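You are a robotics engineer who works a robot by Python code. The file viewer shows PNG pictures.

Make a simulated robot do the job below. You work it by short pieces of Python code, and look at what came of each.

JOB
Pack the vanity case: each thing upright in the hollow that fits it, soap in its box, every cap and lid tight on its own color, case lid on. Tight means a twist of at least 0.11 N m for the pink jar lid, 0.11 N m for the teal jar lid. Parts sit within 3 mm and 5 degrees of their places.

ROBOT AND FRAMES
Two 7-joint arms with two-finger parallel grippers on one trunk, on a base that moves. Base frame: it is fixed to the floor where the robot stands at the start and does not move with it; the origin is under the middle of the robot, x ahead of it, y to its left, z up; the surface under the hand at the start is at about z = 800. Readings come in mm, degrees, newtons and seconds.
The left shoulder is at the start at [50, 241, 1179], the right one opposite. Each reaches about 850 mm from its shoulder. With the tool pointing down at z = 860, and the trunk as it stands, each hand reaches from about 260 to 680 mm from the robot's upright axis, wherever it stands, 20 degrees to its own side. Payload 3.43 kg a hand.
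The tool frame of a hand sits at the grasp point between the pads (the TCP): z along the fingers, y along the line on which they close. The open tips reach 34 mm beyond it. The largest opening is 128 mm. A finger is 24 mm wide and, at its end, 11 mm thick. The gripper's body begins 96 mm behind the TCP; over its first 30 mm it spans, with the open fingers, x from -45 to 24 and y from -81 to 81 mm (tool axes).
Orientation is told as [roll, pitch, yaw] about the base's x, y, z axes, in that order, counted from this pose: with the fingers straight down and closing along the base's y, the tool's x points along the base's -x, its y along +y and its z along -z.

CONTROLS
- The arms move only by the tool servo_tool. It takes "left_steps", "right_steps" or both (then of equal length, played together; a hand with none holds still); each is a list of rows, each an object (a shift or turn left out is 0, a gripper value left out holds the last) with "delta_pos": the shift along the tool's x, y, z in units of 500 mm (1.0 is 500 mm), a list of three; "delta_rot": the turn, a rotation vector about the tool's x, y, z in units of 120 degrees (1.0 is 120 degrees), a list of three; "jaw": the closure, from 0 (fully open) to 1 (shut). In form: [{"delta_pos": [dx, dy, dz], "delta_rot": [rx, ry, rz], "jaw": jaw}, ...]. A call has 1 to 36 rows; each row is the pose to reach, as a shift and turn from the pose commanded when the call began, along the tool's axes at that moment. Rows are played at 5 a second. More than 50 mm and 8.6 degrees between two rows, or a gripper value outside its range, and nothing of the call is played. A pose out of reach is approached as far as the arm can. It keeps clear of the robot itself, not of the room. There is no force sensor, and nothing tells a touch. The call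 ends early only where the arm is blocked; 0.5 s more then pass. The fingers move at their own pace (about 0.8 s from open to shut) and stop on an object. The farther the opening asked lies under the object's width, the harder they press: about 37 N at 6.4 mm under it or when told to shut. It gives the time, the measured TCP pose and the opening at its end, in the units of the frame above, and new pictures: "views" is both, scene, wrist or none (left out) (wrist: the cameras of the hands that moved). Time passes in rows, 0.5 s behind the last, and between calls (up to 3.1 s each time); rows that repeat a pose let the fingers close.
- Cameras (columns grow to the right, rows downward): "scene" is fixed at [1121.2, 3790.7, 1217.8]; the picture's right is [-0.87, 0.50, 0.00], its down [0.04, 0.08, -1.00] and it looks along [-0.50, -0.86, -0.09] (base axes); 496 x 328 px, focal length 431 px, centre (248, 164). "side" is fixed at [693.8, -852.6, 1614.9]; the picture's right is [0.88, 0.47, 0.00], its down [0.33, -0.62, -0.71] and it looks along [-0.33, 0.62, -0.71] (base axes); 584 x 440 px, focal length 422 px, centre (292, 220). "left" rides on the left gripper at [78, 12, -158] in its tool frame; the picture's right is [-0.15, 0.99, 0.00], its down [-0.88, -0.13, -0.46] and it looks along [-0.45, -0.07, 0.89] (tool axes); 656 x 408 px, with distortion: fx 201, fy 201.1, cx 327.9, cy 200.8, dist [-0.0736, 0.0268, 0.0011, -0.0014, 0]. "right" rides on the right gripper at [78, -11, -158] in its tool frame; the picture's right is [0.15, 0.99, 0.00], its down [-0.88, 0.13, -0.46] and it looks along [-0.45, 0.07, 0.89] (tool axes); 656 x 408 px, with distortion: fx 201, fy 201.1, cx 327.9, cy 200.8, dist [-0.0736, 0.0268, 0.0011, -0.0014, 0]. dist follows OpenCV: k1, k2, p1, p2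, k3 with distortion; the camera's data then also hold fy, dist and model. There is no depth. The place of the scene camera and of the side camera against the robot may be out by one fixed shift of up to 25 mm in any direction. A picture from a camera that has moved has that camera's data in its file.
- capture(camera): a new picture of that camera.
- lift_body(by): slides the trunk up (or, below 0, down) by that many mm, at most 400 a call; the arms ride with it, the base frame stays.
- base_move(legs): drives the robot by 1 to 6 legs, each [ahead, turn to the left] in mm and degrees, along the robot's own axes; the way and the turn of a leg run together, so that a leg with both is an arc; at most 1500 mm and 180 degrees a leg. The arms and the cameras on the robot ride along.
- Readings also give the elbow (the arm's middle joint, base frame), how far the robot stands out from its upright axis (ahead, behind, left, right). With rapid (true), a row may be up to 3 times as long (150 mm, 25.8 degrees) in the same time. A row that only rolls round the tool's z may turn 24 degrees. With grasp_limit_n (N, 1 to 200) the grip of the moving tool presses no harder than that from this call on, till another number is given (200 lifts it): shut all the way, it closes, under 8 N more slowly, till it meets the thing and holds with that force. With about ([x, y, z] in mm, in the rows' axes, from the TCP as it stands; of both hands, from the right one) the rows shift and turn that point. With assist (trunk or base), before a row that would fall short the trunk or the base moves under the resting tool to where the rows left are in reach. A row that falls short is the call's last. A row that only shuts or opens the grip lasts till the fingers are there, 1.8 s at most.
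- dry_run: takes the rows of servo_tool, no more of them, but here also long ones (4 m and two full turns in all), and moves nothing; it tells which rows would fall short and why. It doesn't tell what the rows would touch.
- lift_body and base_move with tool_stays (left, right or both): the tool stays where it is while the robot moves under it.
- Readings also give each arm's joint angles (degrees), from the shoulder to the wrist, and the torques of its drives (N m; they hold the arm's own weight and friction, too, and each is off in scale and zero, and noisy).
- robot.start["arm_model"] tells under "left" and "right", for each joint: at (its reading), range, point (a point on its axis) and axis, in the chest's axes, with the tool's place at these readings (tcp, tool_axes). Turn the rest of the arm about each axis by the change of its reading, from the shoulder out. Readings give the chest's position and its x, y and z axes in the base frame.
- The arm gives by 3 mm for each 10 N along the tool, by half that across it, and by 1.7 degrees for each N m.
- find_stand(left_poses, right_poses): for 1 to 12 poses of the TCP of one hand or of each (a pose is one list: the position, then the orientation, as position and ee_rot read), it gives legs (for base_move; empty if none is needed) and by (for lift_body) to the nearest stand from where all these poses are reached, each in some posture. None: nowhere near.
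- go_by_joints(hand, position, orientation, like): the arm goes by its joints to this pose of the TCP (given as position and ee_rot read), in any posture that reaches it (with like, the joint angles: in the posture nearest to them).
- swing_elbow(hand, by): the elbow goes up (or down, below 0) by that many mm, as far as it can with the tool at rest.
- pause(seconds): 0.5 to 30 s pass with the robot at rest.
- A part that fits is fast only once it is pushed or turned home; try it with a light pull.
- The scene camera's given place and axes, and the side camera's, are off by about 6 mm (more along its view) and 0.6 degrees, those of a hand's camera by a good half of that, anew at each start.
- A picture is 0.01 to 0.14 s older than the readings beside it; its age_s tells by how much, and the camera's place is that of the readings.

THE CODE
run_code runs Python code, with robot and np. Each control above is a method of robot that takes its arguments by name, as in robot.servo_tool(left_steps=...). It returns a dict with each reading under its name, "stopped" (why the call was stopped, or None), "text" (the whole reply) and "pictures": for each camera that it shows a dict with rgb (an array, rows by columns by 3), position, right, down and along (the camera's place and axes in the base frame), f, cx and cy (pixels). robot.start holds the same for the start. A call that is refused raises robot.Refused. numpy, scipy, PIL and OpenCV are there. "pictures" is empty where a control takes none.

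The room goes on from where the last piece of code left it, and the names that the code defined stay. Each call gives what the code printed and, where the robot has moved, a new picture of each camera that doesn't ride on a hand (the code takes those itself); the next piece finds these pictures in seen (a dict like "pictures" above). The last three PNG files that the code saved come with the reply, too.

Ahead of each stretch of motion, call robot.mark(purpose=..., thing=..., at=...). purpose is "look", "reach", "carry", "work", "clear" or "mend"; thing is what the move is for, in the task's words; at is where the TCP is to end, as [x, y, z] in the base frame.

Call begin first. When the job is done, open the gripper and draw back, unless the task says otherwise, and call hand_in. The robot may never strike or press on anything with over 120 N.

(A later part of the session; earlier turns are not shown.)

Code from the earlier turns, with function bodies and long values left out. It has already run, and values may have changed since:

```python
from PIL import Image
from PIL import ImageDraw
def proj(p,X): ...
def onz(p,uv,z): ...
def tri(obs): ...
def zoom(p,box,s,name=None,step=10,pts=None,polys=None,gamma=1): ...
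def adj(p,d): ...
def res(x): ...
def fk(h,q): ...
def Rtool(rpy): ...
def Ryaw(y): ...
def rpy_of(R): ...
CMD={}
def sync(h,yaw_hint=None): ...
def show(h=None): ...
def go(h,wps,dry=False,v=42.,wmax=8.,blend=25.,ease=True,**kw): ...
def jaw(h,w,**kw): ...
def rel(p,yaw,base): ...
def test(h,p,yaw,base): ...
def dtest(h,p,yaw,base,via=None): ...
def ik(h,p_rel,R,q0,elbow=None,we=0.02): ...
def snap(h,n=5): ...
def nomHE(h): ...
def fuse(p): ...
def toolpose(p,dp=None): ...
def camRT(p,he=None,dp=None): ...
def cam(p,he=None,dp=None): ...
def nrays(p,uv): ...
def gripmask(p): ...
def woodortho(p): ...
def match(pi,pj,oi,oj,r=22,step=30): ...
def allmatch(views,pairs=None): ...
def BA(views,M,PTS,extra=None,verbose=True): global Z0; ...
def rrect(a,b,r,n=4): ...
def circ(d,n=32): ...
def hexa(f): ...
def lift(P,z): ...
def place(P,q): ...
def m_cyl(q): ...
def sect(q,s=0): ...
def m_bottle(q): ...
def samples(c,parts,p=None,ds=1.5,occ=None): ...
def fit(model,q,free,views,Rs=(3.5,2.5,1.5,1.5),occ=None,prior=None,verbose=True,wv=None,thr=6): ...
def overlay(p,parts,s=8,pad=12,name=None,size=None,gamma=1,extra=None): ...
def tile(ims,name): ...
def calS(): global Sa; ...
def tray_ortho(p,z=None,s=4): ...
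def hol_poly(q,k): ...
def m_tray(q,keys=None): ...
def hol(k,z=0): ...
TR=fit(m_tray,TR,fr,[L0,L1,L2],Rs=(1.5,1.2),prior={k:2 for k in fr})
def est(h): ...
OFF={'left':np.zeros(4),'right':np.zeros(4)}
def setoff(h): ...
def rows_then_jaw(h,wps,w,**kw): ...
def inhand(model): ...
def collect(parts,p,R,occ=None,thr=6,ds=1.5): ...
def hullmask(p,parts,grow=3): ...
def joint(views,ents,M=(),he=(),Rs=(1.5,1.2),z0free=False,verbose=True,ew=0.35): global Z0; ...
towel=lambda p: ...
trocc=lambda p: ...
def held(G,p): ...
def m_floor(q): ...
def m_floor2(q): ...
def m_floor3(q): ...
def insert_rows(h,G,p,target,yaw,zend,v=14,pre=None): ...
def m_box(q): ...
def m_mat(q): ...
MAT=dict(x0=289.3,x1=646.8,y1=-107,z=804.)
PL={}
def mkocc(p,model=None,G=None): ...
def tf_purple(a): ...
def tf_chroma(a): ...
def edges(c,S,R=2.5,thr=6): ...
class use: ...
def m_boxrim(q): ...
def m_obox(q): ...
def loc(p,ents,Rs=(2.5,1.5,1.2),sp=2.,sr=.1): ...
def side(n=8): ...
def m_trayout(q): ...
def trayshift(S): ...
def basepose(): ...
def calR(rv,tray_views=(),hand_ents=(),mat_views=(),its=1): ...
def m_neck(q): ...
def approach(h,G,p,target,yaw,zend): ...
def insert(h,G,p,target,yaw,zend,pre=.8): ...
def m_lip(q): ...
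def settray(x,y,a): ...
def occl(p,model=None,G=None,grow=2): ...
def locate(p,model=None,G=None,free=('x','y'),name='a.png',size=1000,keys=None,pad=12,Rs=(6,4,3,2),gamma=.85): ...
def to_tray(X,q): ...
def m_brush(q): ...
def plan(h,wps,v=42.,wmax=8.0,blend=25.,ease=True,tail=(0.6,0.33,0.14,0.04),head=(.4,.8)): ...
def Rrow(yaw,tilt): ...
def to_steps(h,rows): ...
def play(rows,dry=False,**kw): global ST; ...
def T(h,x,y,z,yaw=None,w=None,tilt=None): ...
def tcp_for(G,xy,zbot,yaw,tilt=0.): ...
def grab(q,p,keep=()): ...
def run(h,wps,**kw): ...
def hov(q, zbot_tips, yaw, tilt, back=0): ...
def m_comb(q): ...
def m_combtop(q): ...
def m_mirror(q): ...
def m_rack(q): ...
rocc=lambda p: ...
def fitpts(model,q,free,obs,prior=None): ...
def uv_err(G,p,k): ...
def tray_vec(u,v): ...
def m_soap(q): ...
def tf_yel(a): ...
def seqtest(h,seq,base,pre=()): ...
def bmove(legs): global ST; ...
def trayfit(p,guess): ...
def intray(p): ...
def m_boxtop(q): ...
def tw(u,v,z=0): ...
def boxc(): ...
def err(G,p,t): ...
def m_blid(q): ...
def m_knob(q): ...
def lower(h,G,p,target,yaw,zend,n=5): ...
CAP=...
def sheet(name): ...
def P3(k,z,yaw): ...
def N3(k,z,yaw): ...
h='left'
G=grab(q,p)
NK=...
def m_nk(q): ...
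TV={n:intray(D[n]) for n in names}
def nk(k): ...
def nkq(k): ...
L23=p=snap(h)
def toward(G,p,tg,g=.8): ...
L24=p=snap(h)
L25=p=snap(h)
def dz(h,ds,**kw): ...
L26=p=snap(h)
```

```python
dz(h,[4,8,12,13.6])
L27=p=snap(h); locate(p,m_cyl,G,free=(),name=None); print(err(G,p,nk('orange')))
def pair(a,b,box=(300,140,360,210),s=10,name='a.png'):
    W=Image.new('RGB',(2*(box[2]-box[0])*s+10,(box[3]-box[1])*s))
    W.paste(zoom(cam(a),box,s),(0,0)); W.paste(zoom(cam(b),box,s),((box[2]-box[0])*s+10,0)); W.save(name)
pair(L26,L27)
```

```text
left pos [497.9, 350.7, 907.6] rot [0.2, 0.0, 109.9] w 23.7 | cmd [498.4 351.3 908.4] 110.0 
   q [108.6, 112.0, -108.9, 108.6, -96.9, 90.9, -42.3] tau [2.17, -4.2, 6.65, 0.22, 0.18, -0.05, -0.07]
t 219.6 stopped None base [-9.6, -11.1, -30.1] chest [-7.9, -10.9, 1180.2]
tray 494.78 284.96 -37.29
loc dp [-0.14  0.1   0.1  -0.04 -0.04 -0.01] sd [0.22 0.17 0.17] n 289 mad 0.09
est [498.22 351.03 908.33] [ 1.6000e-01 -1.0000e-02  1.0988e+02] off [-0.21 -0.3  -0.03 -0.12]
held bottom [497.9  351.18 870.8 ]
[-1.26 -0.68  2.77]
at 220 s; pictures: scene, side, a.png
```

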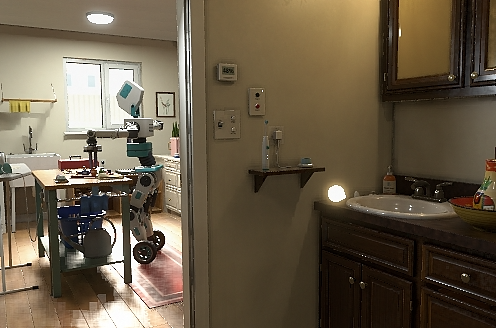

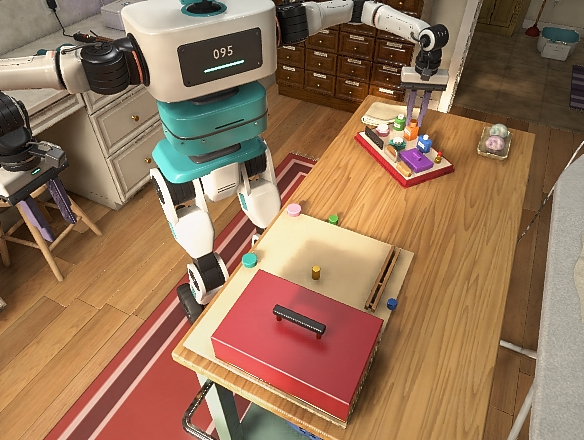

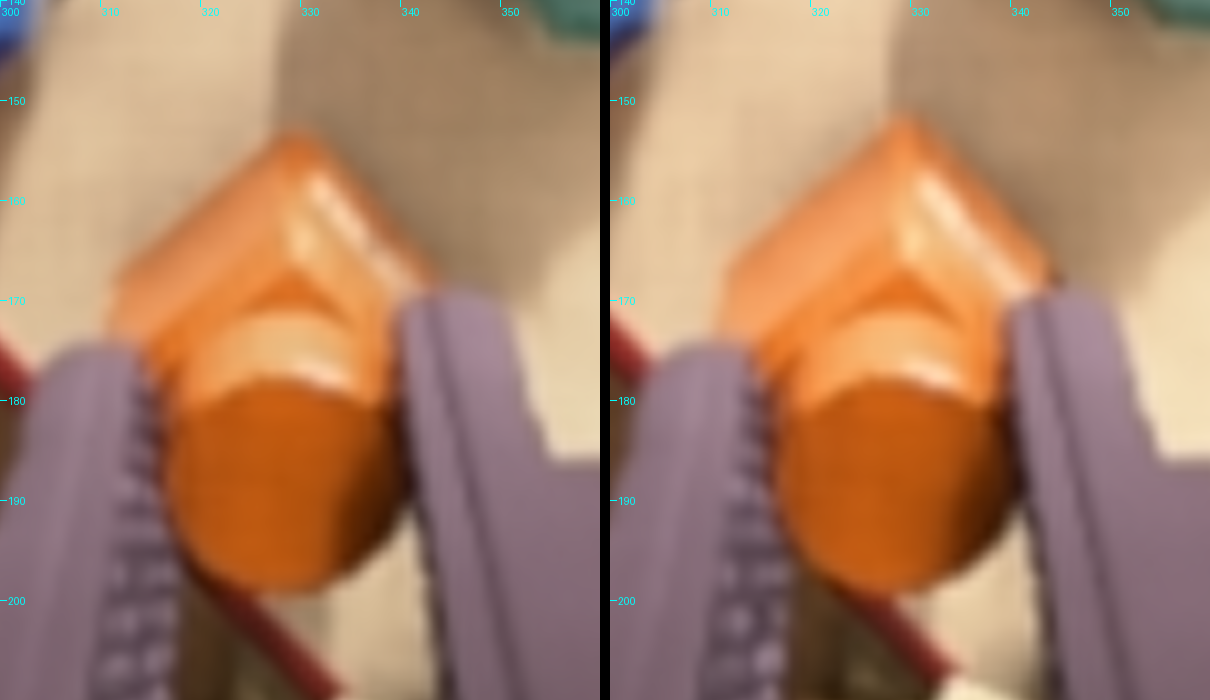

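```python
for n,pp in (('L23',L23),('L24',L24),('L25',L25),('L26',L26),('L27',L27)):
    print(n,np.asarray(pp['rgb'],float)[161:173,328:330,1].mean(1).round(0))
robot.mark(purpose='clear',thing='orange cap',at=[497.5,351.5,901])
c=CMD[h]; x,y,z=c['p']; yw=c['yaw']
play({h:np.array([[x,y,z-3,yw,0],[x,y,z-6.5,yw,0],[x,y,z-8,yw,0],[x,y,z-8,yw,36]])}); show(h)
q=CAP['green']; robot.mark(purpose='reach',thing='green cap',at=[q['x'],q['y'],837])
ok=run(h,[(x,y,950,yw,38),(q['x']+12,q['y']+50,935,92,40),(q['x']+1,q['y']+2,868,90,40)],blend=[35,70])
L28=p=snap(h); setoff(h)
q2=fit(m_cyl,dict(q,d=24,h=16),['x','y'],[p],Rs=(2.5,1.5,1.5))
with use(tf_chroma): q3=fit(m_cyl,q2,['x','y','d'],[p],Rs=(2,1.5,1.5))
print(fit(m_mat,MAT,['y1'],[p]))
overlay(p,m_cyl(q2),size=700,pad=35,name='a.png')
```

```text
L23 [198. 176. 143. 120. 113. 108. 107. 104. 134. 206. 221. 199.]
L24 [172. 166. 159. 153. 144. 127. 109. 101. 100. 112. 158. 196.]
L25 [170. 176. 176. 172. 166. 155. 134. 118. 112. 119. 151. 184.]
L26 [165. 169. 169. 166. 163. 155. 138. 122. 113. 115. 141. 175.]
L27 [179. 181. 178. 172. 169. 161. 144. 126. 116. 118. 144. 176.]
left pos [497.4, 350.8, 900.2] rot [0.2, -0.2, 109.7] w 35.7 | cmd [498.4 351.3 900.4] 110.0 
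   q [107.9, 112.1, -109.9, 108.7, -97.3, 89.2, -42.3] tau [0.87, -3.48, 6.05, 0.38, 0.12, -0.12, -0.15]
t 220.6 stopped None base [-9.6, -11.1, -30.1] chest [-7.8, -10.9, 1180.2]
16 rows: every row is in reach
left pos [425.8, -90.1, 868.8] rot [0.3, 0.0, 89.7] w 39.7 | cmd [425.5 -90.6 868. ] 90.0 
   q [95.6, 37.3, -110.5, 109.7, -91.3, 72.3, 11.7] tau [11.66, 0.19, 6.12, 0.08, 0.01, -0.09, -0.01]
t 224.3 stopped None base [-9.6, -11.1, -30.1] chest [-8.2, -10.1, 1177.4]
est [425.64 -90.45 869.09] [ 2.700e-01 -2.000e-02  8.977e+01] off [ 0.1   0.15  1.09 -0.23]
{'x': 424.85, 'y': -93.56} n [49] rms 0.6
{'x': 424.78, 'y': -93.4, 'd': 25.54} n [52] rms 0.7
Traceback (most recent call last):
  File "code121", line 11, in <module>
    print(fit(m_mat,MAT,['y1'],[p]))
          ~~~^^^^^^^^^^^^^^^^^^^^^^
  File "code16", line 81, in fit
    s=least_squares(res,[q[k] for k in free],diff_step=None,x_scale=1.0); q.update(zip(free,s.x))
  File "code16", line 79, in res
    r=np.concatenate([np.sign(a)*np.sqrt(np.log1p((a/.4)**2))*np.sqrt(e[6]) for a,e in zip(r,E)])
ValueError: need at least one array to concatenate
at 224 s; pictures: scene, side
```

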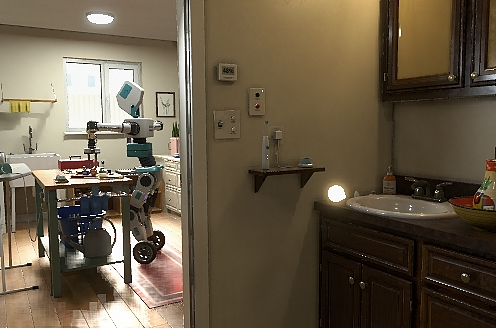

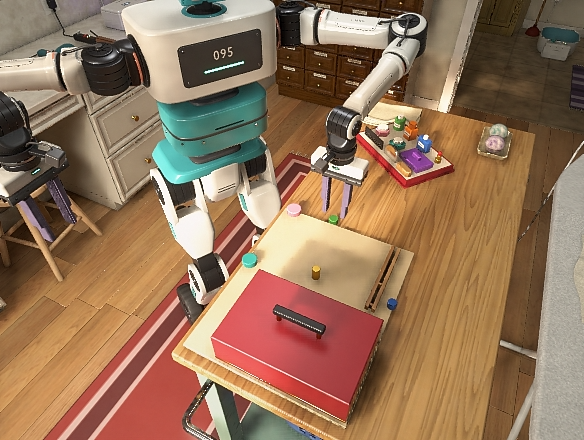

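```python
c=cam(p); uv=proj(c,np.array([q2['x'],q2['y'],808]))
zoom(c,(int(uv[0])-40,int(uv[1])-30,int(uv[0])+40,int(uv[1])+30),12,name='a.png',polys=[[[x,-107,808] for x in np.linspace(380,470,10)],[[q2['x']+12*np.cos(t),q2['y']+12*np.sin(t),816] for t in np.linspace(0,6.3,40)]])
```

```text
at 224 s; pictures: a.png
```

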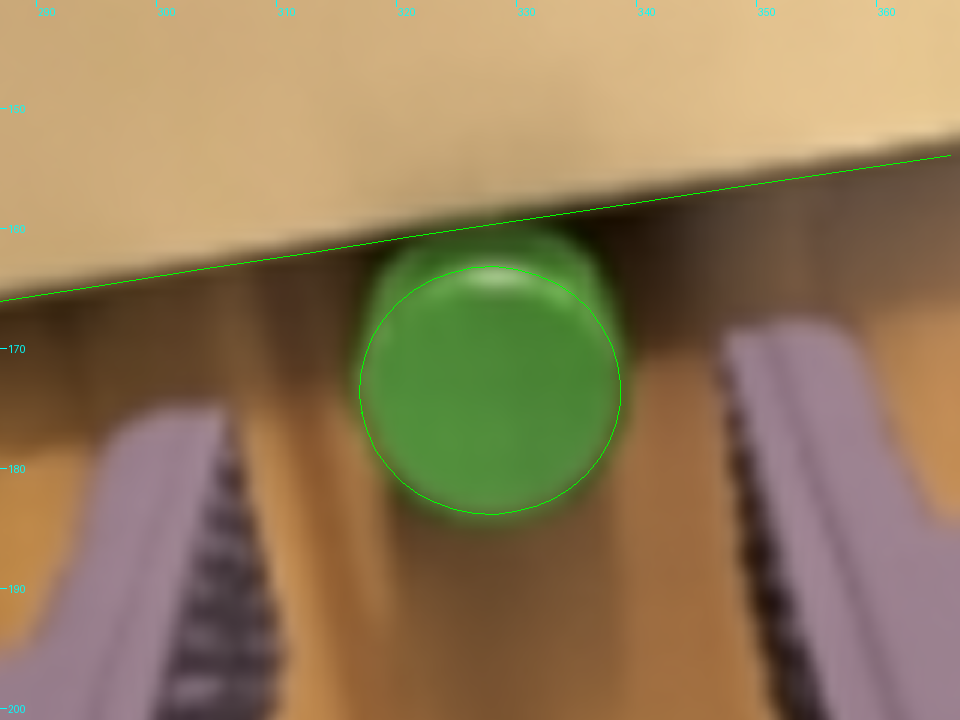

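```python
q=CAP['green']; q.update(x=424.8,y=-93.5,d=24,h=16)
rows=rows_then_jaw(h,[T(h,q['x'],-92.5,837,90,36)],0,v=16)
play({h:rows},grasp_limit_n=30); show(h)
L29=p=snap(h); setoff(h)
G=grab(q,p); G.update(y=0); print(G)
joint([],[dict(model=m_cyl,q=G,free=['x','y','h'],views=[p],hand=True,ew=1)],Rs=(2,1.5,1.5))
overlay(p,inhand(m_cyl)(G,p),size=600,pad=20,name='b.png')
```

```text
left pos [424.7, -93.3, 836.5] rot [0.3, 0.0, 90.4] w 23.8 | cmd [424.7 -92.6 835.9] 90.2 
   q [91.8, 35.9, -112.1, 107.6, -94.8, 69.5, 12.7] tau [12.49, -0.36, 6.01, 0.5, 0.07, -0.05, -0.11]
t 226.6 stopped None base [-9.6, -11.1, -30.1] chest [-8.2, -10.1, 1177.4]
est [424.03 -93.1  837.2 ] [ 3.200e-01 -5.000e-02  9.035e+01] off [-0.67 -0.45  1.29  0.12]
{'x': np.float64(-0.43502719304345067), 'y': 0, 'z': np.float64(-37.197456782199), 'd': 24, 'h': 16, 'a': np.float64(-90.34869841426388), 'ry': np.float64(0.048580377517050174), 'rx': np.float64(-0.3155796805254348)}
{'x': (-1.4, 0.2), 'y': (0.45, 0.34), 'h': (18.53, 0.51)} [18]
at 227 s; pictures: scene, side, b.png
```

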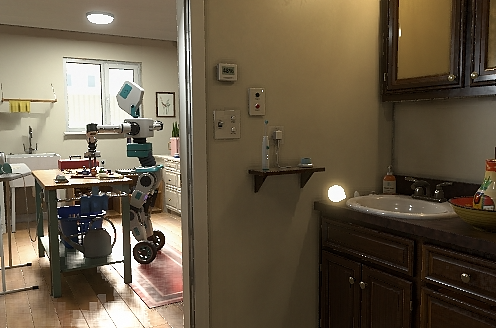

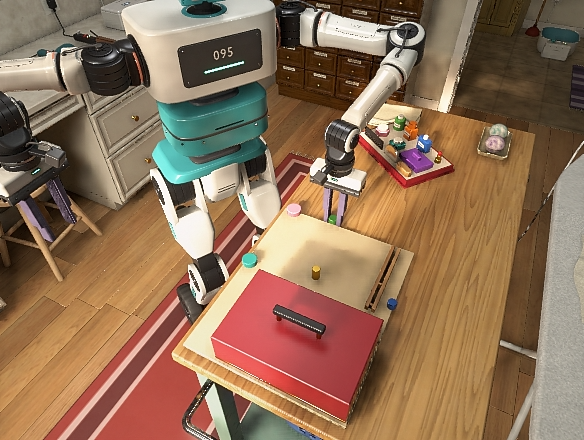

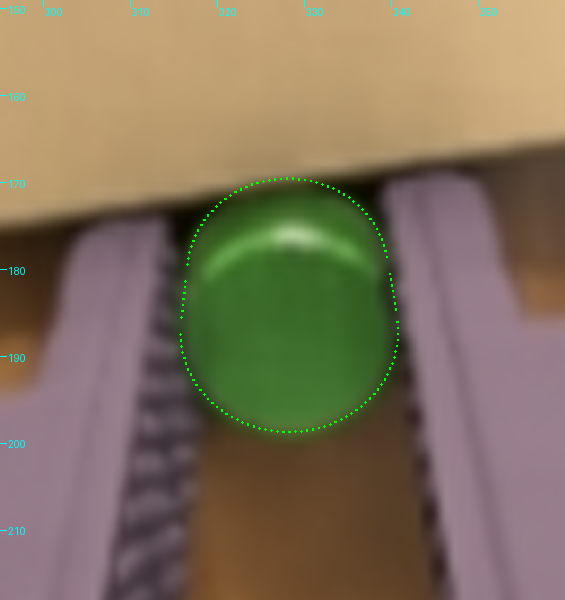

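```python
G.update(x=-.4,y=.15,h=16.5)
PL['orange'][1].update(H=71,nd=24)
n=nk('green'); robot.mark(purpose='carry',thing='green cap',at=[n[0],n[1],901])
OFF[h]=np.array([-.5,0,-.5,0])
ok=run(h,[(425,-90,915,90),T(h,n[0]+5,n[1]-130,955,105),T(h,n[0],n[1],930,110)],blend=[50,70])
L30=p=snap(h); locate(p,m_cyl,G,free=(),name=None); print(err(G,p,nk('green')))
def neckfit(k,p,model,G):
    p['tray']=dict(x=TR['x'],y=TR['y'],a=TR['a']); c=intray(p); c['mask']=c['mask']|hullmask(p,inhand(model)(G,p),1)
    print('model',round(NK[k]['x'],2),round(NK[k]['y'],2)); return fit(m_nk,NK[k],['x','y'],[c],Rs=(2,1.5,1.2))
nf=neckfit('green',p,m_cyl,G)
overlay(p,m_nk(nkq('green')),size=700,pad=25,name='a.png',extra=inhand(m_cyl)(G,p))
```

```text
17 rows: every row is in reach
left pos [447.4, 388.8, 928.9] rot [0.1, 0.1, 110.0] w 23.8 | cmd [449.5 387.2 930.5] 110.0 
   q [106.1, 123.6, -100.3, 114.4, -96.6, 96.6, -48.7] tau [-1.33, -2.44, 6.44, 0.61, 0.12, 0.0, -0.02]
t 230.2 stopped None base [-9.6, -11.1, -30.1] chest [-8.5, -10.2, 1180.6]
tray 495.29 285.33 -37.07
loc dp [-0.19  0.15  0.14 -0.03 -0.06 -0.01] sd [0.25 0.19 0.22] n 313 mad 0.09
est [447.8  389.38 930.11] [6.0000e-02 8.0000e-02 1.0991e+02] off [-1.7   2.13 -0.39 -0.09]
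held bottom [447.78 388.89 892.91]
[  1.94  -0.35 -18.96]
model -98.39 53.64
{'x': -98.65, 'y': 53.75} n [27] rms 0.54
at 230 s; pictures: scene, side, a.png
```

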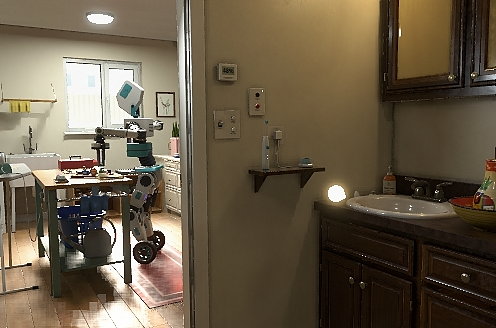

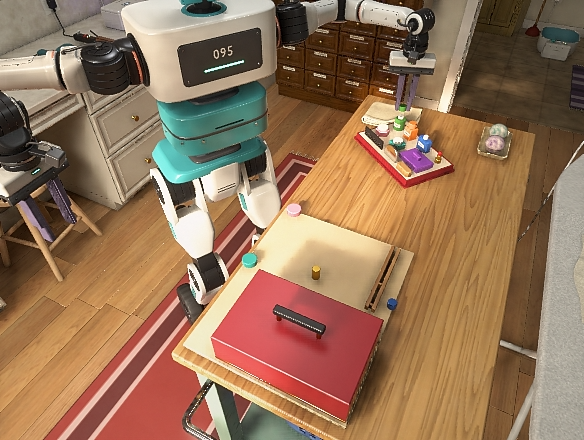

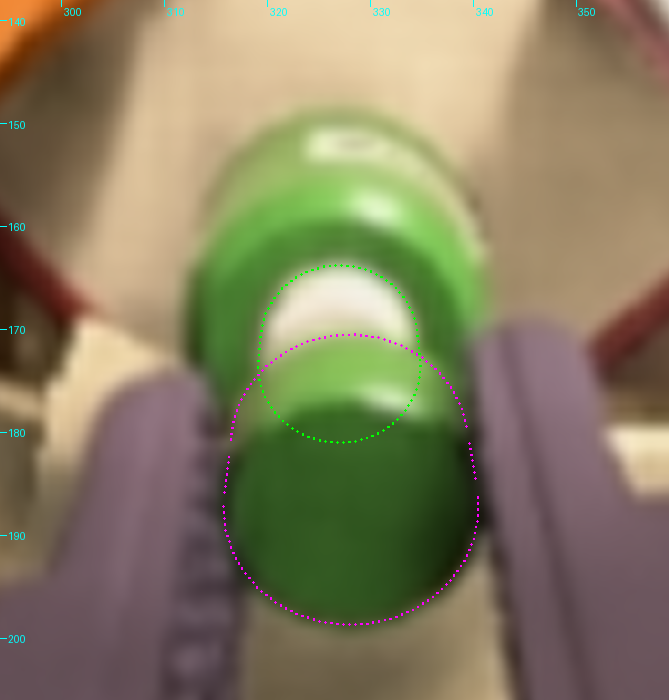

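```python
NK['green'].update(x=-98.65,y=53.8)
approach(h,G,p,toward(G,p,nk('green'),.7),None,876.5)
L31=p=snap(h); locate(p,m_cyl,G,free=(),name=None); print(err(G,p,nk('green')))
overlay(p,m_nk(nkq('green')),size=600,pad=22,name='a.png',extra=inhand(m_cyl)(G,p))
```

```text
correction [  0.86  -0.81 -16.41] yaw 0
left pos [451.1, 387.7, 913.6] rot [0.1, 0.1, 110.1] w 23.8 | cmd [450.4 386.4 914.1] 110.0 
   q [105.4, 123.3, -103.1, 114.2, -97.6, 93.3, -48.1] tau [-1.07, -2.53, 6.09, 0.99, 0.06, -0.13, -0.12]
t 231.1 stopped None base [-9.6, -11.1, -30.1] chest [-8.5, -10.2, 1180.6]
tray 496.09 285.52 -37.29
loc dp [-0.    0.08  0.28 -0.04 -0.07 -0.05] sd [0.24 0.17 0.2 ] n 329 mad 0.09
est [450.51 387.43 913.87] [5.0000e-02 1.4000e-01 1.1002e+02] off [ 0.15  1.01 -0.22  0.02]
held bottom [450.51 386.91 876.67]
[-0.95  0.76 -2.73]
at 231 s; pictures: scene, side, a.png
```

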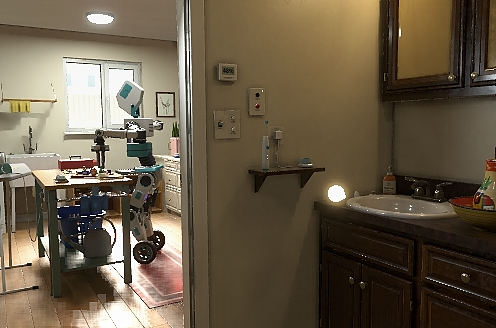

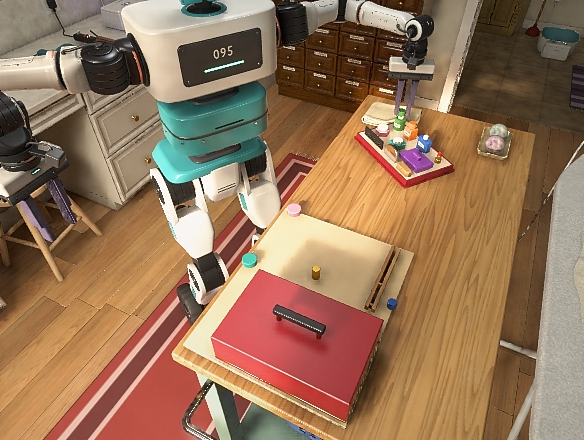

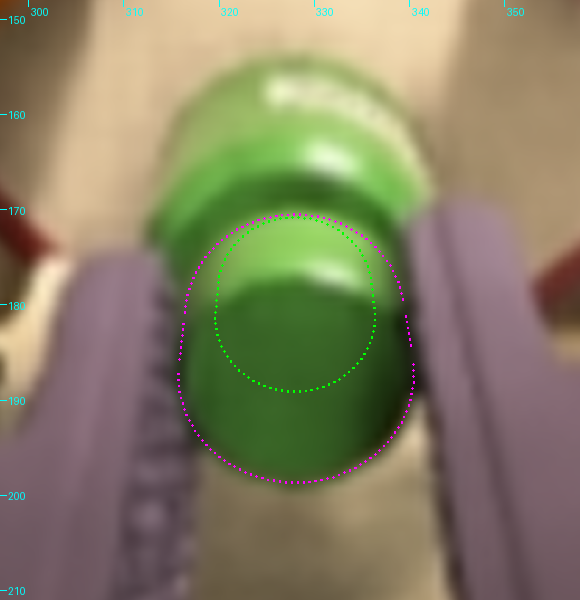

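```python
lower(h,G,p,toward(G,p,nk('green'),.35),None,867.5)
L32=p=snap(h); locate(p,m_cyl,G,free=(),name=None); print(err(G,p,nk('green')))
overlay(p,m_nk(nkq('green')),size=600,pad=22,name='a.png',extra=inhand(m_cyl)(G,p))
```

```text
correction [-0.1   0.41 -9.17] yaw 0
left pos [448.8, 387.6, 903.5] rot [0.1, 0.1, 110.1] w 23.8 | cmd [450.3 386.8 904.9] 110.0 
   q [105.0, 123.4, -104.6, 114.0, -98.2, 91.6, -48.2] tau [-1.02, -3.56, 5.85, 0.93, 0.07, -0.16, -0.1]
t 232.4 stopped None base [-9.6, -11.1, -30.1] chest [-8.5, -10.2, 1180.6]
tray 495.14 285.05 -37.36
loc dp [ 0.21 -0.02  0.35 -0.05 -0.07 -0.09] sd [0.23 0.16 0.2 ] n 341 mad 0.1
est [449.5  387.56 904.55] [6.0000e-02 1.2000e-01 1.0999e+02] off [-0.76  0.72 -0.36 -0.01]
held bottom [449.48 387.05 867.35]
[-0.46  0.44  6.6 ]
at 232 s; pictures: scene, side, a.png
```

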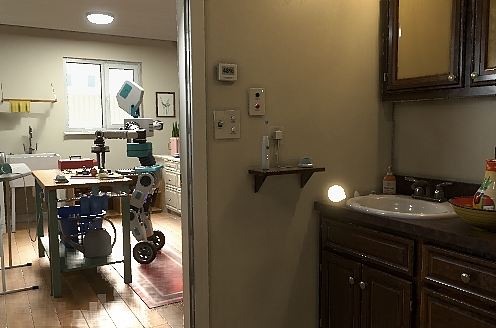

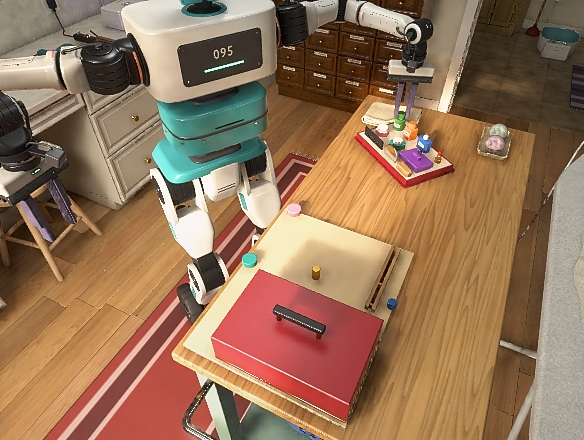

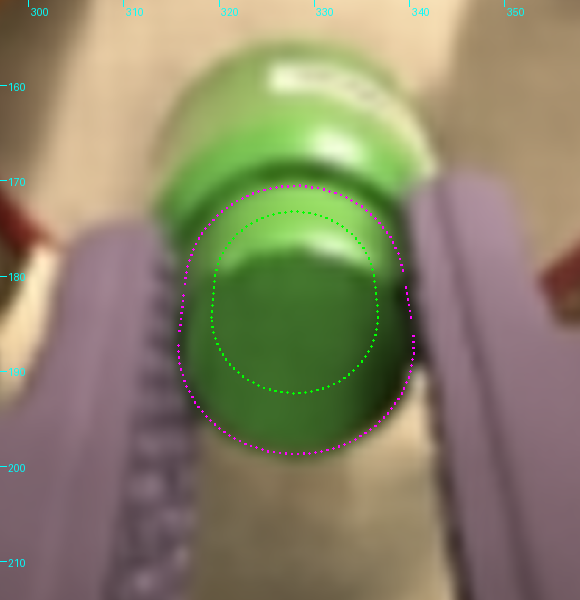

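```python
robot.mark(purpose='work',thing='green cap',at=[449.5,387.3,901])
dz(h,[-2.5,-5.5,-8.5,-10])
L33=p=snap(h); locate(p,m_cyl,G,free=(),name=None); e=err(G,p,nk('green')); print(e, OFF[h])
if e[2]>8 and OFF[h][2]>4:
    dz(h,np.array([.3,.6,.88,1])*(OFF[h][2]+7))
    L34=p=snap(h); locate(p,m_cyl,G,free=(),name=None); print(err(G,p,nk('green')))
    pair(L33,L34)
    for n,pp in (('L31',L31),('L32',L32),('L33',L33),('L34',L34)): print(n,np.asarray(pp['rgb'],float)[155:173,326:329,1].mean(1).round(0))
```

```text
left pos [449.6, 388.3, 898.8] rot [0.0, -0.2, 110.1] w 23.8 | cmd [450.3 386.8 894.9] 110.0 
   q [105.0, 123.2, -105.0, 113.7, -98.5, 91.2, -48.2] tau [-1.43, -2.91, 2.89, 0.21, 0.36, -1.02, -0.02]
t 233.4 stopped None base [-9.7, -11.0, -30.1] chest [-9.7, -10.4, 1175.7]
tray 495.9 285.32 -37.43
loc dp [ 0.31 -0.01  0.52 -0.04 -0.05 -0.11] sd [0.24 0.16 0.23] n 348 mad 0.09
est [450.11 388.62 900.15] [-1.0000e-02 -1.2000e-01  1.0997e+02] off [-0.14  1.78  5.23 -0.03]
held bottom [450.09 388.27 862.95]
[ 0.3  -0.12 11.  ] [-0.1447179   1.77889684  5.2319199  -0.02706984]
left pos [450.0, 388.6, 907.5] rot [0.1, -0.3, 110.1] w 23.8 | cmd [450.3 386.8 907.1] 110.0 
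   q [104.5, 123.0, -103.3, 114.2, -97.7, 92.5, -47.9] tau [-0.3, -4.3, 6.07, 0.7, 0.67, -0.71, -0.14]
t 234.7 stopped None base [-9.6, -11.0, -30.1] chest [-9.2, -9.0, 1176.5]
tray 495.11 285.48 -37.07
loc dp [-0.23  0.01 -0.37 -0.04 -0.07  0.02] sd [0.24 0.16 0.2 ] n 337 mad 0.09
est [449.44 388.02 907.51] [ 2.0000e-02 -2.1000e-01  1.1013e+02] off [-0.81  1.18  0.36  0.13]
held bottom [449.38 387.71 870.31]
[-0.53 -0.21  3.64]
L31 [171. 200. 229. 233. 211. 197. 196. 198. 200. 201. 190. 151. 116. 104.
 107. 142. 197. 206.]
L32 [193. 172. 179. 219. 241. 241. 210. 205. 209. 211. 213. 213. 196. 143.
 112. 143. 200. 211.]
L33 [183. 164. 165. 200. 223. 228. 206. 185. 186. 192. 196. 200. 197. 172.
 131. 142. 188. 198.]
L34 [180. 181. 188. 217. 235. 239. 225. 200. 198. 203. 204. 204. 202. 180.
 141. 144. 189. 199.]
at 235 s; pictures: scene, side, a.png
```

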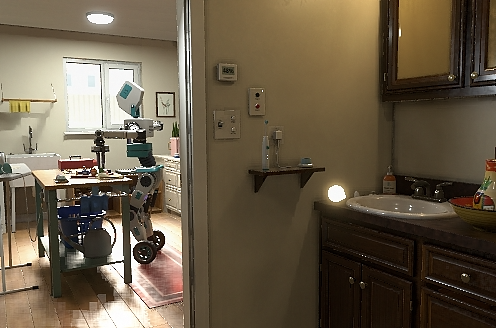

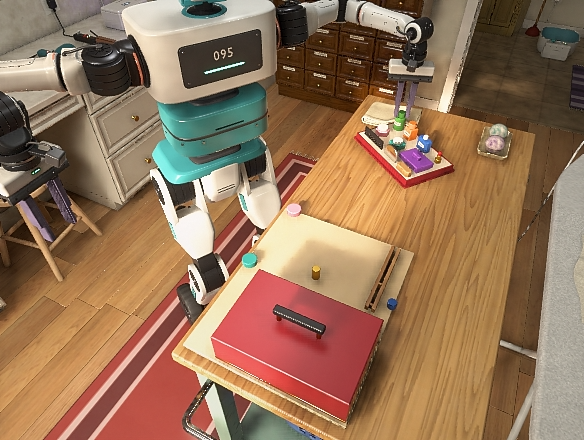

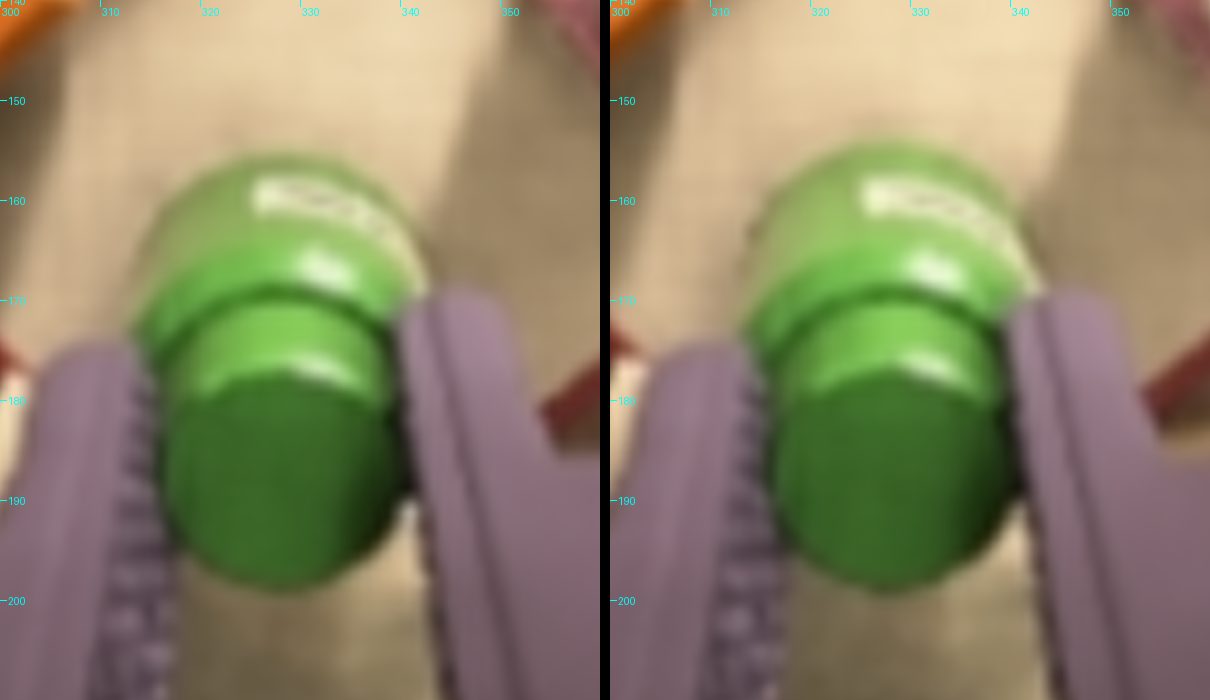

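```python
robot.mark(purpose='clear',thing='green cap',at=[449.5,387.5,900])
c=CMD[h]; x,y,z=c['p']; yw=c['yaw']
play({h:np.array([[x,y,z-3,yw,0],[x,y,z-6.5,yw,0],[x,y,z-8,yw,0],[x,y,z-8,yw,36]])}); show(h)
PL['green'][1].update(H=71,nd=24)
q=CAP['lip']; robot.mark(purpose='reach',thing='lipstick cap',at=[q['x'],q['y'],854])
ok=run(h,[(x,y+1,950,yw,36),(q['x']+15,q['y']+70,945,95,36),(q['x']+.5,q['y'],890,92,36)],blend=[35,70])
L35=p=snap(h); setoff(h)
q2=fit(m_cyl,q,['x','y'],[p],Rs=(2.5,1.5,1.5))
overlay(p,m_cyl(q2),size=600,pad=25,name='a.png')
```

```text
left pos [450.4, 387.2, 898.4] rot [0.2, -0.1, 110.0] w 35.7 | cmd [450.3 386.8 899.1] 110.0 
   q [104.1, 122.8, -104.7, 113.6, -98.0, 90.7, -48.1] tau [-0.13, -1.94, 5.97, 0.53, 0.05, -0.07, -0.1]
t 236.0 stopped None base [-9.6, -11.1, -30.2] chest [-9.0, -9.3, 1176.4]
22 rows: every row is in reach
left pos [461.7, -284.5, 888.8] rot [0.2, -0.2, 91.9] w 35.7 | cmd [ 462.3 -284.3  890. ] 92.0 
   q [89.9, 1.7, -101.7, 57.5, -83.6, 80.2, -2.7] tau [15.29, -0.01, 5.17, -1.23, 0.03, 0.04, -0.12]
t 241.1 stopped None base [-9.6, -11.1, -30.1] chest [-9.1, -11.0, 1181.3]
est [ 462.02 -284.34  889.48] [ 0.21 -0.22 91.89] off [-0.3  -0.02 -0.52 -0.11]
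{'x': 462.26, 'y': -284.36} n [44] rms 0.41
at 241 s; pictures: scene, side, a.png
```

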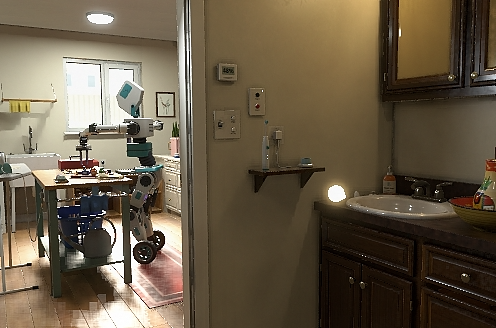

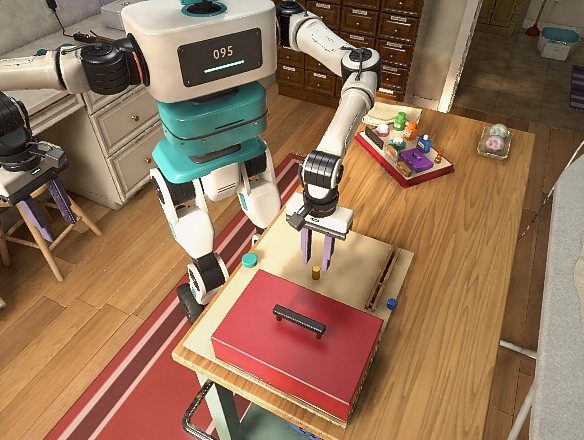

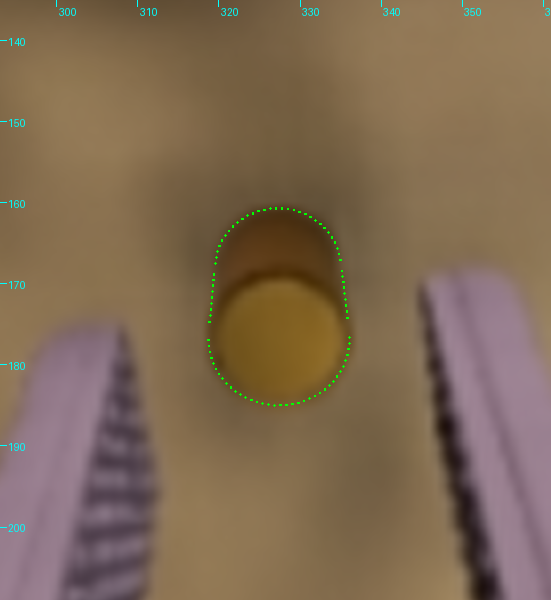

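```python
q.update(x=q2['x'],y=q2['y'])
rows=rows_then_jaw(h,[T(h,q['x'],q['y'],852,92,30)],0,v=16)
play({h:rows},grasp_limit_n=30); show(h)
L36=p=snap(h); setoff(h)
G=grab(q,p); G.update(y=0); print(G)
joint([],[dict(model=m_cyl,q=G,free=['x','y'],views=[p],hand=True,ew=1)],Rs=(2,1.5,1.5))
overlay(p,inhand(m_cyl)(G,p),size=600,pad=20,name='b.png')
# lipstick in tray axes
LQ=dict(PL['lip'][1]); LQ.update(x=TR['lip_u'],y=TR['lip_v'],a=0)
for n_,pp in (('L23',L23),('L25',L25),('L30',L30)):
    occl(pp,m_cyl,None) if False else None; trayfit(pp,{}); TV[n_]=intray(pp)
ln=['R22','R23','R39','R42','R45','R46','L19','L22','L25']
LQ=fit(m_lip,LQ,['x','y','w','h','d2','h2','d3','H'],[TV[n] for n in ln],Rs=(2,1.5,1.2))
W=Image.new('RGB',(5*290,2*290))
for j,n in enumerate(ln):
    im=overlay(TV[n],m_lip(LQ),size=288,pad=5); ImageDraw.Draw(im).text((60,125),n,fill=(255,255,0)); W.paste(im,(j%5*290,j//5*290))
W.save('a.png')
```

```text
left pos [462.7, -284.3, 853.5] rot [0.2, -0.2, 91.9] w 18.8 | cmd [ 462.6 -284.3  852.5] 92.1 
   q [86.3, 0.8, -103.2, 55.4, -85.3, 77.2, -3.6] tau [15.85, -0.28, 5.18, -0.6, 0.14, -0.07, -0.01]
t 243.5 stopped None base [-9.6, -11.1, -30.1] chest [-9.1, -11.0, 1181.3]
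est [ 463.2  -284.53  853.29] [ 0.15 -0.16 91.82] off [ 0.64 -0.19  0.77 -0.29]
{'x': np.float64(0.07688685206679602), 'y': 0, 'z': np.float64(-45.2403051929016), 'd': np.float64(19.22141487278615), 'h': np.float64(30.903068500528196), 'a': np.float64(-91.81879958821702), 'ry': np.float64(0.15569065052423928), 'rx': np.float64(-0.1458628090958819)}
{'x': (-0.95, 0.21), 'y': (0.4, 0.48)} [11]
{'x': 100.89, 'y': 53.74, 'w': 18.69, 'h': 27.34, 'd2': 14.29, 'h2': 38.87, 'd3': 11.6, 'H': 53.34} n [77, 82, 65, 68, 50, 56, 45, 64, 77] rms 0.69
at 244 s; pictures: scene, side, b.png, a.png
```

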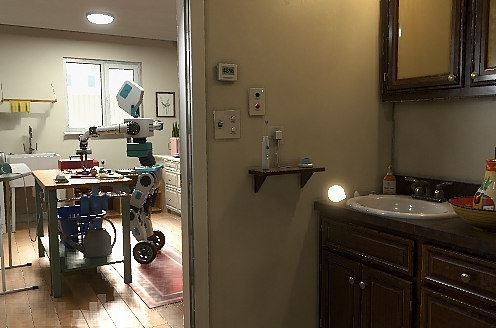

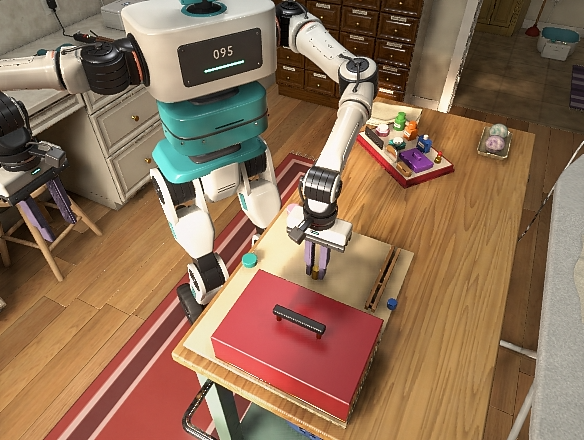

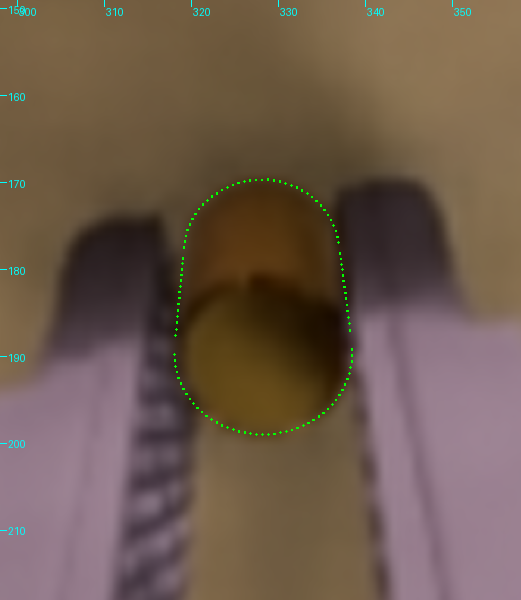

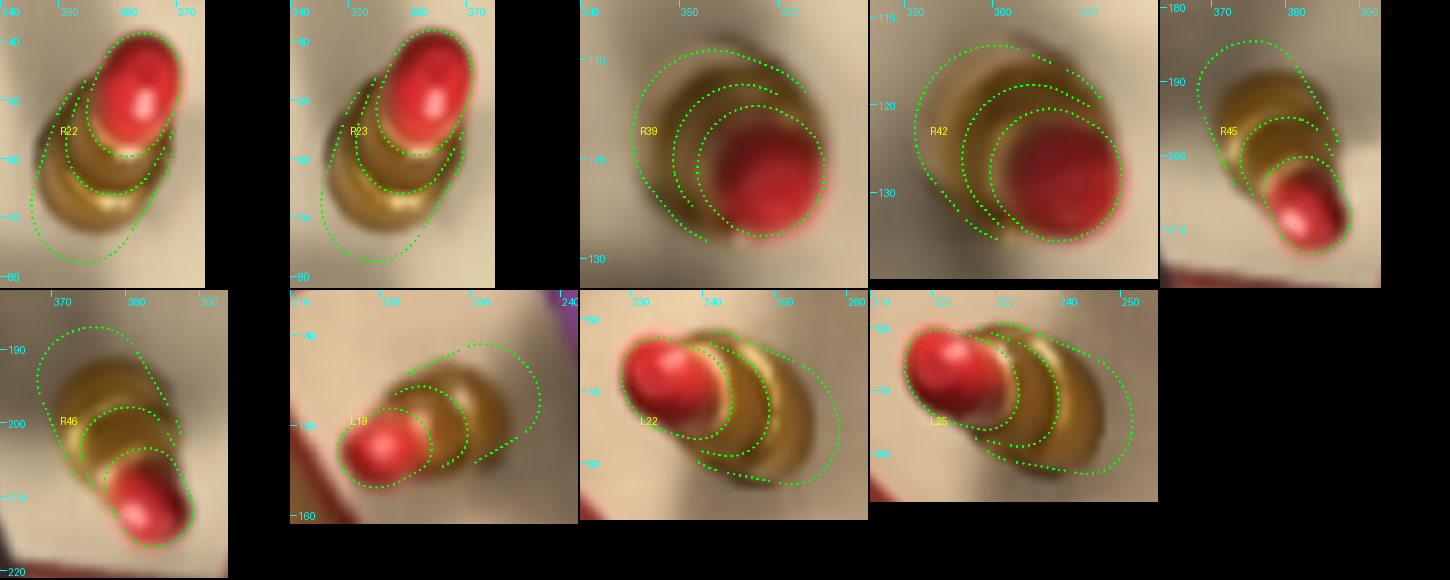

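```python
def lipc(z=862.1): return tw(LQ['x'],LQ['y'],z)
def lipq(): q=dict(LQ); q['x'],q['y'],_=lipc(); return q
G.update(x=-.4,y=.15,d=19.)
n=lipc(); robot.mark(purpose='carry',thing='lipstick cap',at=[n[0],n[1],882])
OFF[h]=np.array([-.5,0,-.3,0])
ok=run(h,[(463,-282,920,92),T(h,n[0]-25,n[1]-110,950,105),T(h,n[0],n[1],925,110)],blend=[45,70])
L37=p=snap(h); locate(p,m_cyl,G,free=('x','y'),name=None); print(err(G,p,lipc()))
overlay(p,m_lip(lipq()),size=700,pad=25,name='a.png',extra=inhand(m_cyl)(G,p))
```

```text
19 rows: every row is in reach
left pos [608.5, 266.4, 925.8] rot [0.1, 0.2, 109.8] w 18.8 | cmd [608.5 267.5 925.3] 110.0 
   q [100.9, 85.5, -104.9, 89.3, -88.9, 85.8, -36.5] tau [6.67, -1.65, 6.52, -0.14, -0.02, -0.07, -0.15]
t 247.6 stopped None base [-9.6, -11.1, -30.1] chest [-9.1, -11.0, 1180.8]
{'x': (-1.19, 0.19), 'y': (0.16, 0.61)} [11]
tray 496.75 284.6 -37.22
loc dp [-0.07 -0.    0.1  -0.02 -0.04  0.  ] sd [0.24 0.23 0.6 ] n 182 mad 0.11
est [608.37 265.55 926.41] [5.0000e-02 2.3000e-01 1.0973e+02] off [-0.14 -1.99  1.11 -0.27]
held bottom [608.64 264.19 881.17]
[ -0.55   2.31 -19.07]
at 248 s; pictures: scene, side, a.png
```

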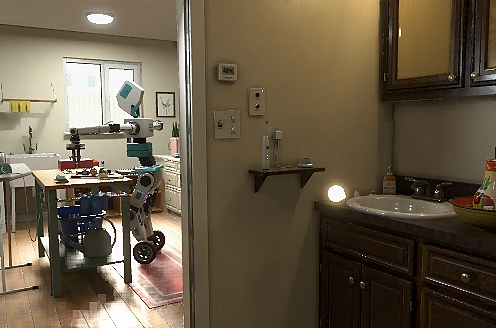

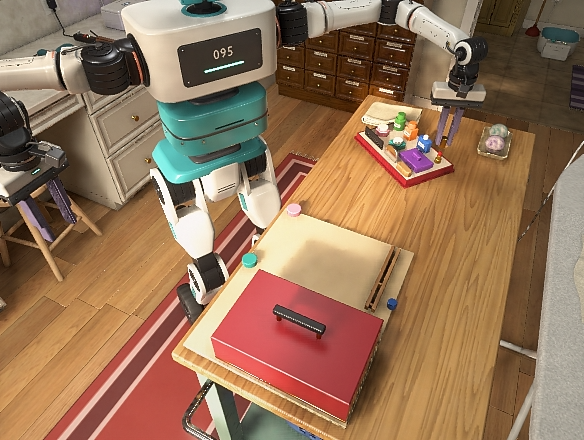

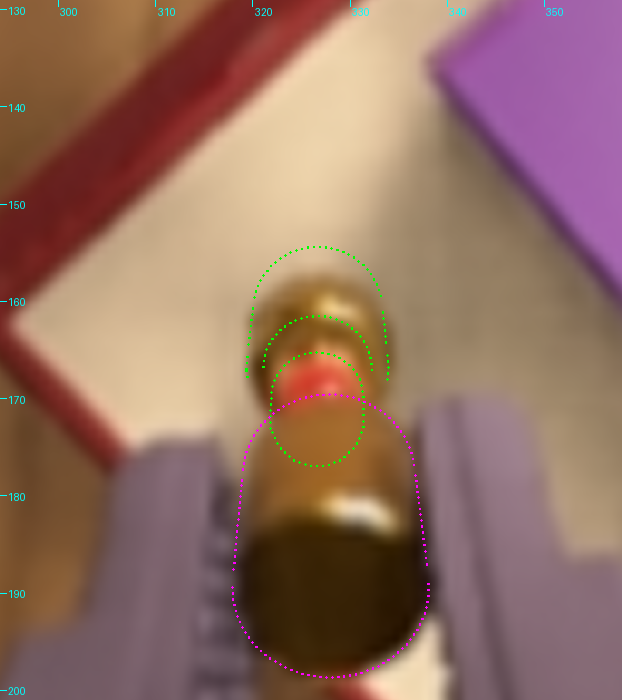

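```python
G.update(x=-.7,y=.15)
p['tray']=dict(x=TR['x'],y=TR['y'],a=TR['a']); c=intray(p); c['mask']=hullmask(p,inhand(m_cyl)(G,p),1)|c['mask']
def m_lip2(q):
    P_=m_lip(q); return P_[:2]+[('hull',place(np.vstack([lift(circ(q['w']),16),lift(circ(q['w']),q['h'])]),q))]
l2=fit(m_lip2,LQ,['x','y'],[c],Rs=(2,1.5,1.2))
LQ2=fit(m_lip2,LQ,['x','y','w','h','d2','h2','d3','H'],[TV[n] for n in ln],Rs=(2,1.5,1.2))
print(np.asarray(p['rgb'])[166:174,327:329].mean(1).round(0).T); print(np.asarray(p['rgb'])[195:203,329:331].mean(1).round(0).T)
```

```text
{'x': 101.01, 'y': 53.26} n [47] rms 0.71
{'x': 100.6, 'y': 53.47, 'w': 19.15, 'h': 27.53, 'd2': 13.89, 'h2': 40.07, 'd3': 11.68, 'H': 53.96} n [92, 92, 61, 70, 61, 67, 50, 78, 90] rms 0.76
[[233. 224. 222. 231. 191. 167. 161. 162.]
 [135.  98.  87. 113. 100.  98. 102. 106.]
 [ 89.  67.  65.  88.  62.  46.  44.  45.]]
[[ 57.  58.  62.  92. 142. 136. 116. 103.]
 [ 35.  34.  31.  45.  76.  59.  43.  43.]
 [  7.   6.   3.  18.  53.  43.  30.  28.]]
at 248 s; pictures: none, as the robot has not moved
```

```python
G.update(x=-1.1,y=.15,d=18.8); LQ=dict(LQ2); LQ.update(x=100.85,y=53.4)
print(err(G,p,lipc()))
approach(h,G,p,toward(G,p,lipc(),.7),None,861.5)
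L38=p=snap(h); locate(p,m_cyl,G,free=(),name=None); print(err(G,p,lipc()))
overlay(p,m_lip2(lipq()),size=600,pad=22,name='a.png',extra=inhand(m_cyl)(G,p))
```

```text
[ -0.53   1.91 -19.07]
correction [  0.51   1.29 -19.67] yaw 0
left pos [608.9, 268.4, 904.1] rot [0.1, 0.2, 109.8] w 18.8 | cmd [609.  268.8 905.6] 110.0 
   q [98.4, 85.3, -105.9, 88.7, -88.9, 82.4, -36.9] tau [6.71, -1.52, 5.96, 0.09, 0.06, -0.12, -0.07]
t 248.6 stopped None base [-9.6, -11.1, -30.1] chest [-9.1, -10.9, 1180.8]
tray 496.43 285.15 -37.24
loc dp [ 0.1   0.07  0.67 -0.02 -0.03 -0.01] sd [0.21 0.22 0.52] n 188 mad 0.13
est [608.87 268.4  906.12] [9.0000e-02 2.3000e-01 1.0975e+02] off [-0.15 -0.43  0.49 -0.25]
held bottom [609.1  267.12 860.88]
[ 0.24 -0.43  1.22]
at 249 s; pictures: scene, side, a.png
```

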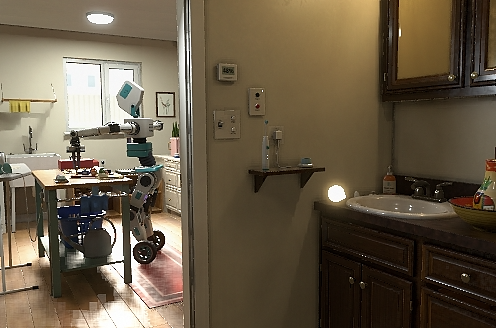

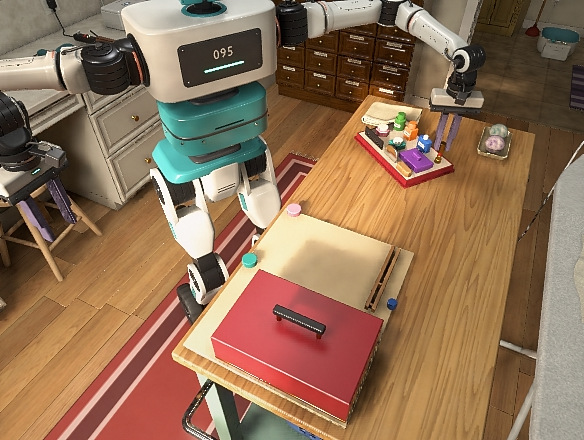

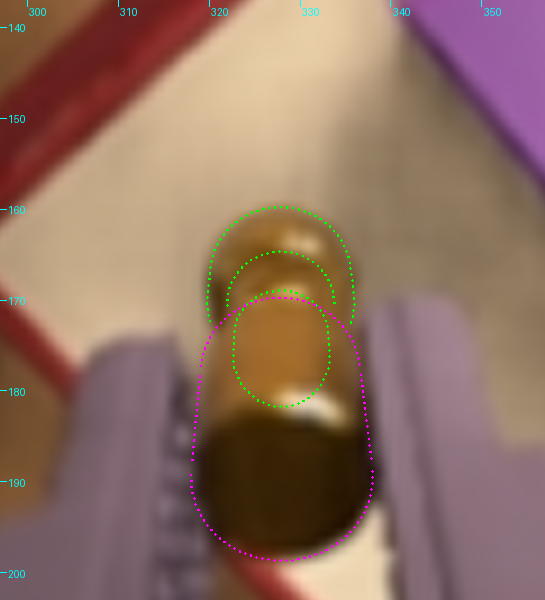

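```python
lower(h,G,p,toward(G,p,lipc(),0.),None,844.,n=6)
L39=p=snap(h); locate(p,m_cyl,G,free=(),name=None); print(err(G,p,lipc()))
overlay(p,m_lip2(lipq()),size=600,pad=22,name='a.png',extra=inhand(m_cyl)(G,p))
```

```text
correction [  0.     0.   -16.88] yaw 0
left pos [608.2, 268.5, 885.7] rot [0.1, 0.2, 109.8] w 18.8 | cmd [609.  268.8 888.7] 110.0 
   q [96.2, 84.9, -106.9, 88.1, -88.9, 79.1, -37.0] tau [7.06, -1.44, 7.01, -0.47, 0.16, 0.03, -0.12]
t 250.2 stopped None base [-9.6, -11.1, -30.1] chest [-9.2, -11.0, 1180.8]
tray 496.98 284.36 -37.26
loc dp [ 0.09  0.02  0.72 -0.02 -0.04 -0.02] sd [0.18 0.19 0.41] n 200 mad 0.14
est [609.17 268.38 887.81] [5.0000e-02 2.7000e-01 1.0973e+02] off [ 0.15 -0.44 -0.94 -0.27]
held bottom [609.44 267.08 842.57]
[ 0.88 -0.94 19.53]
at 250 s; pictures: scene, side, a.png
```

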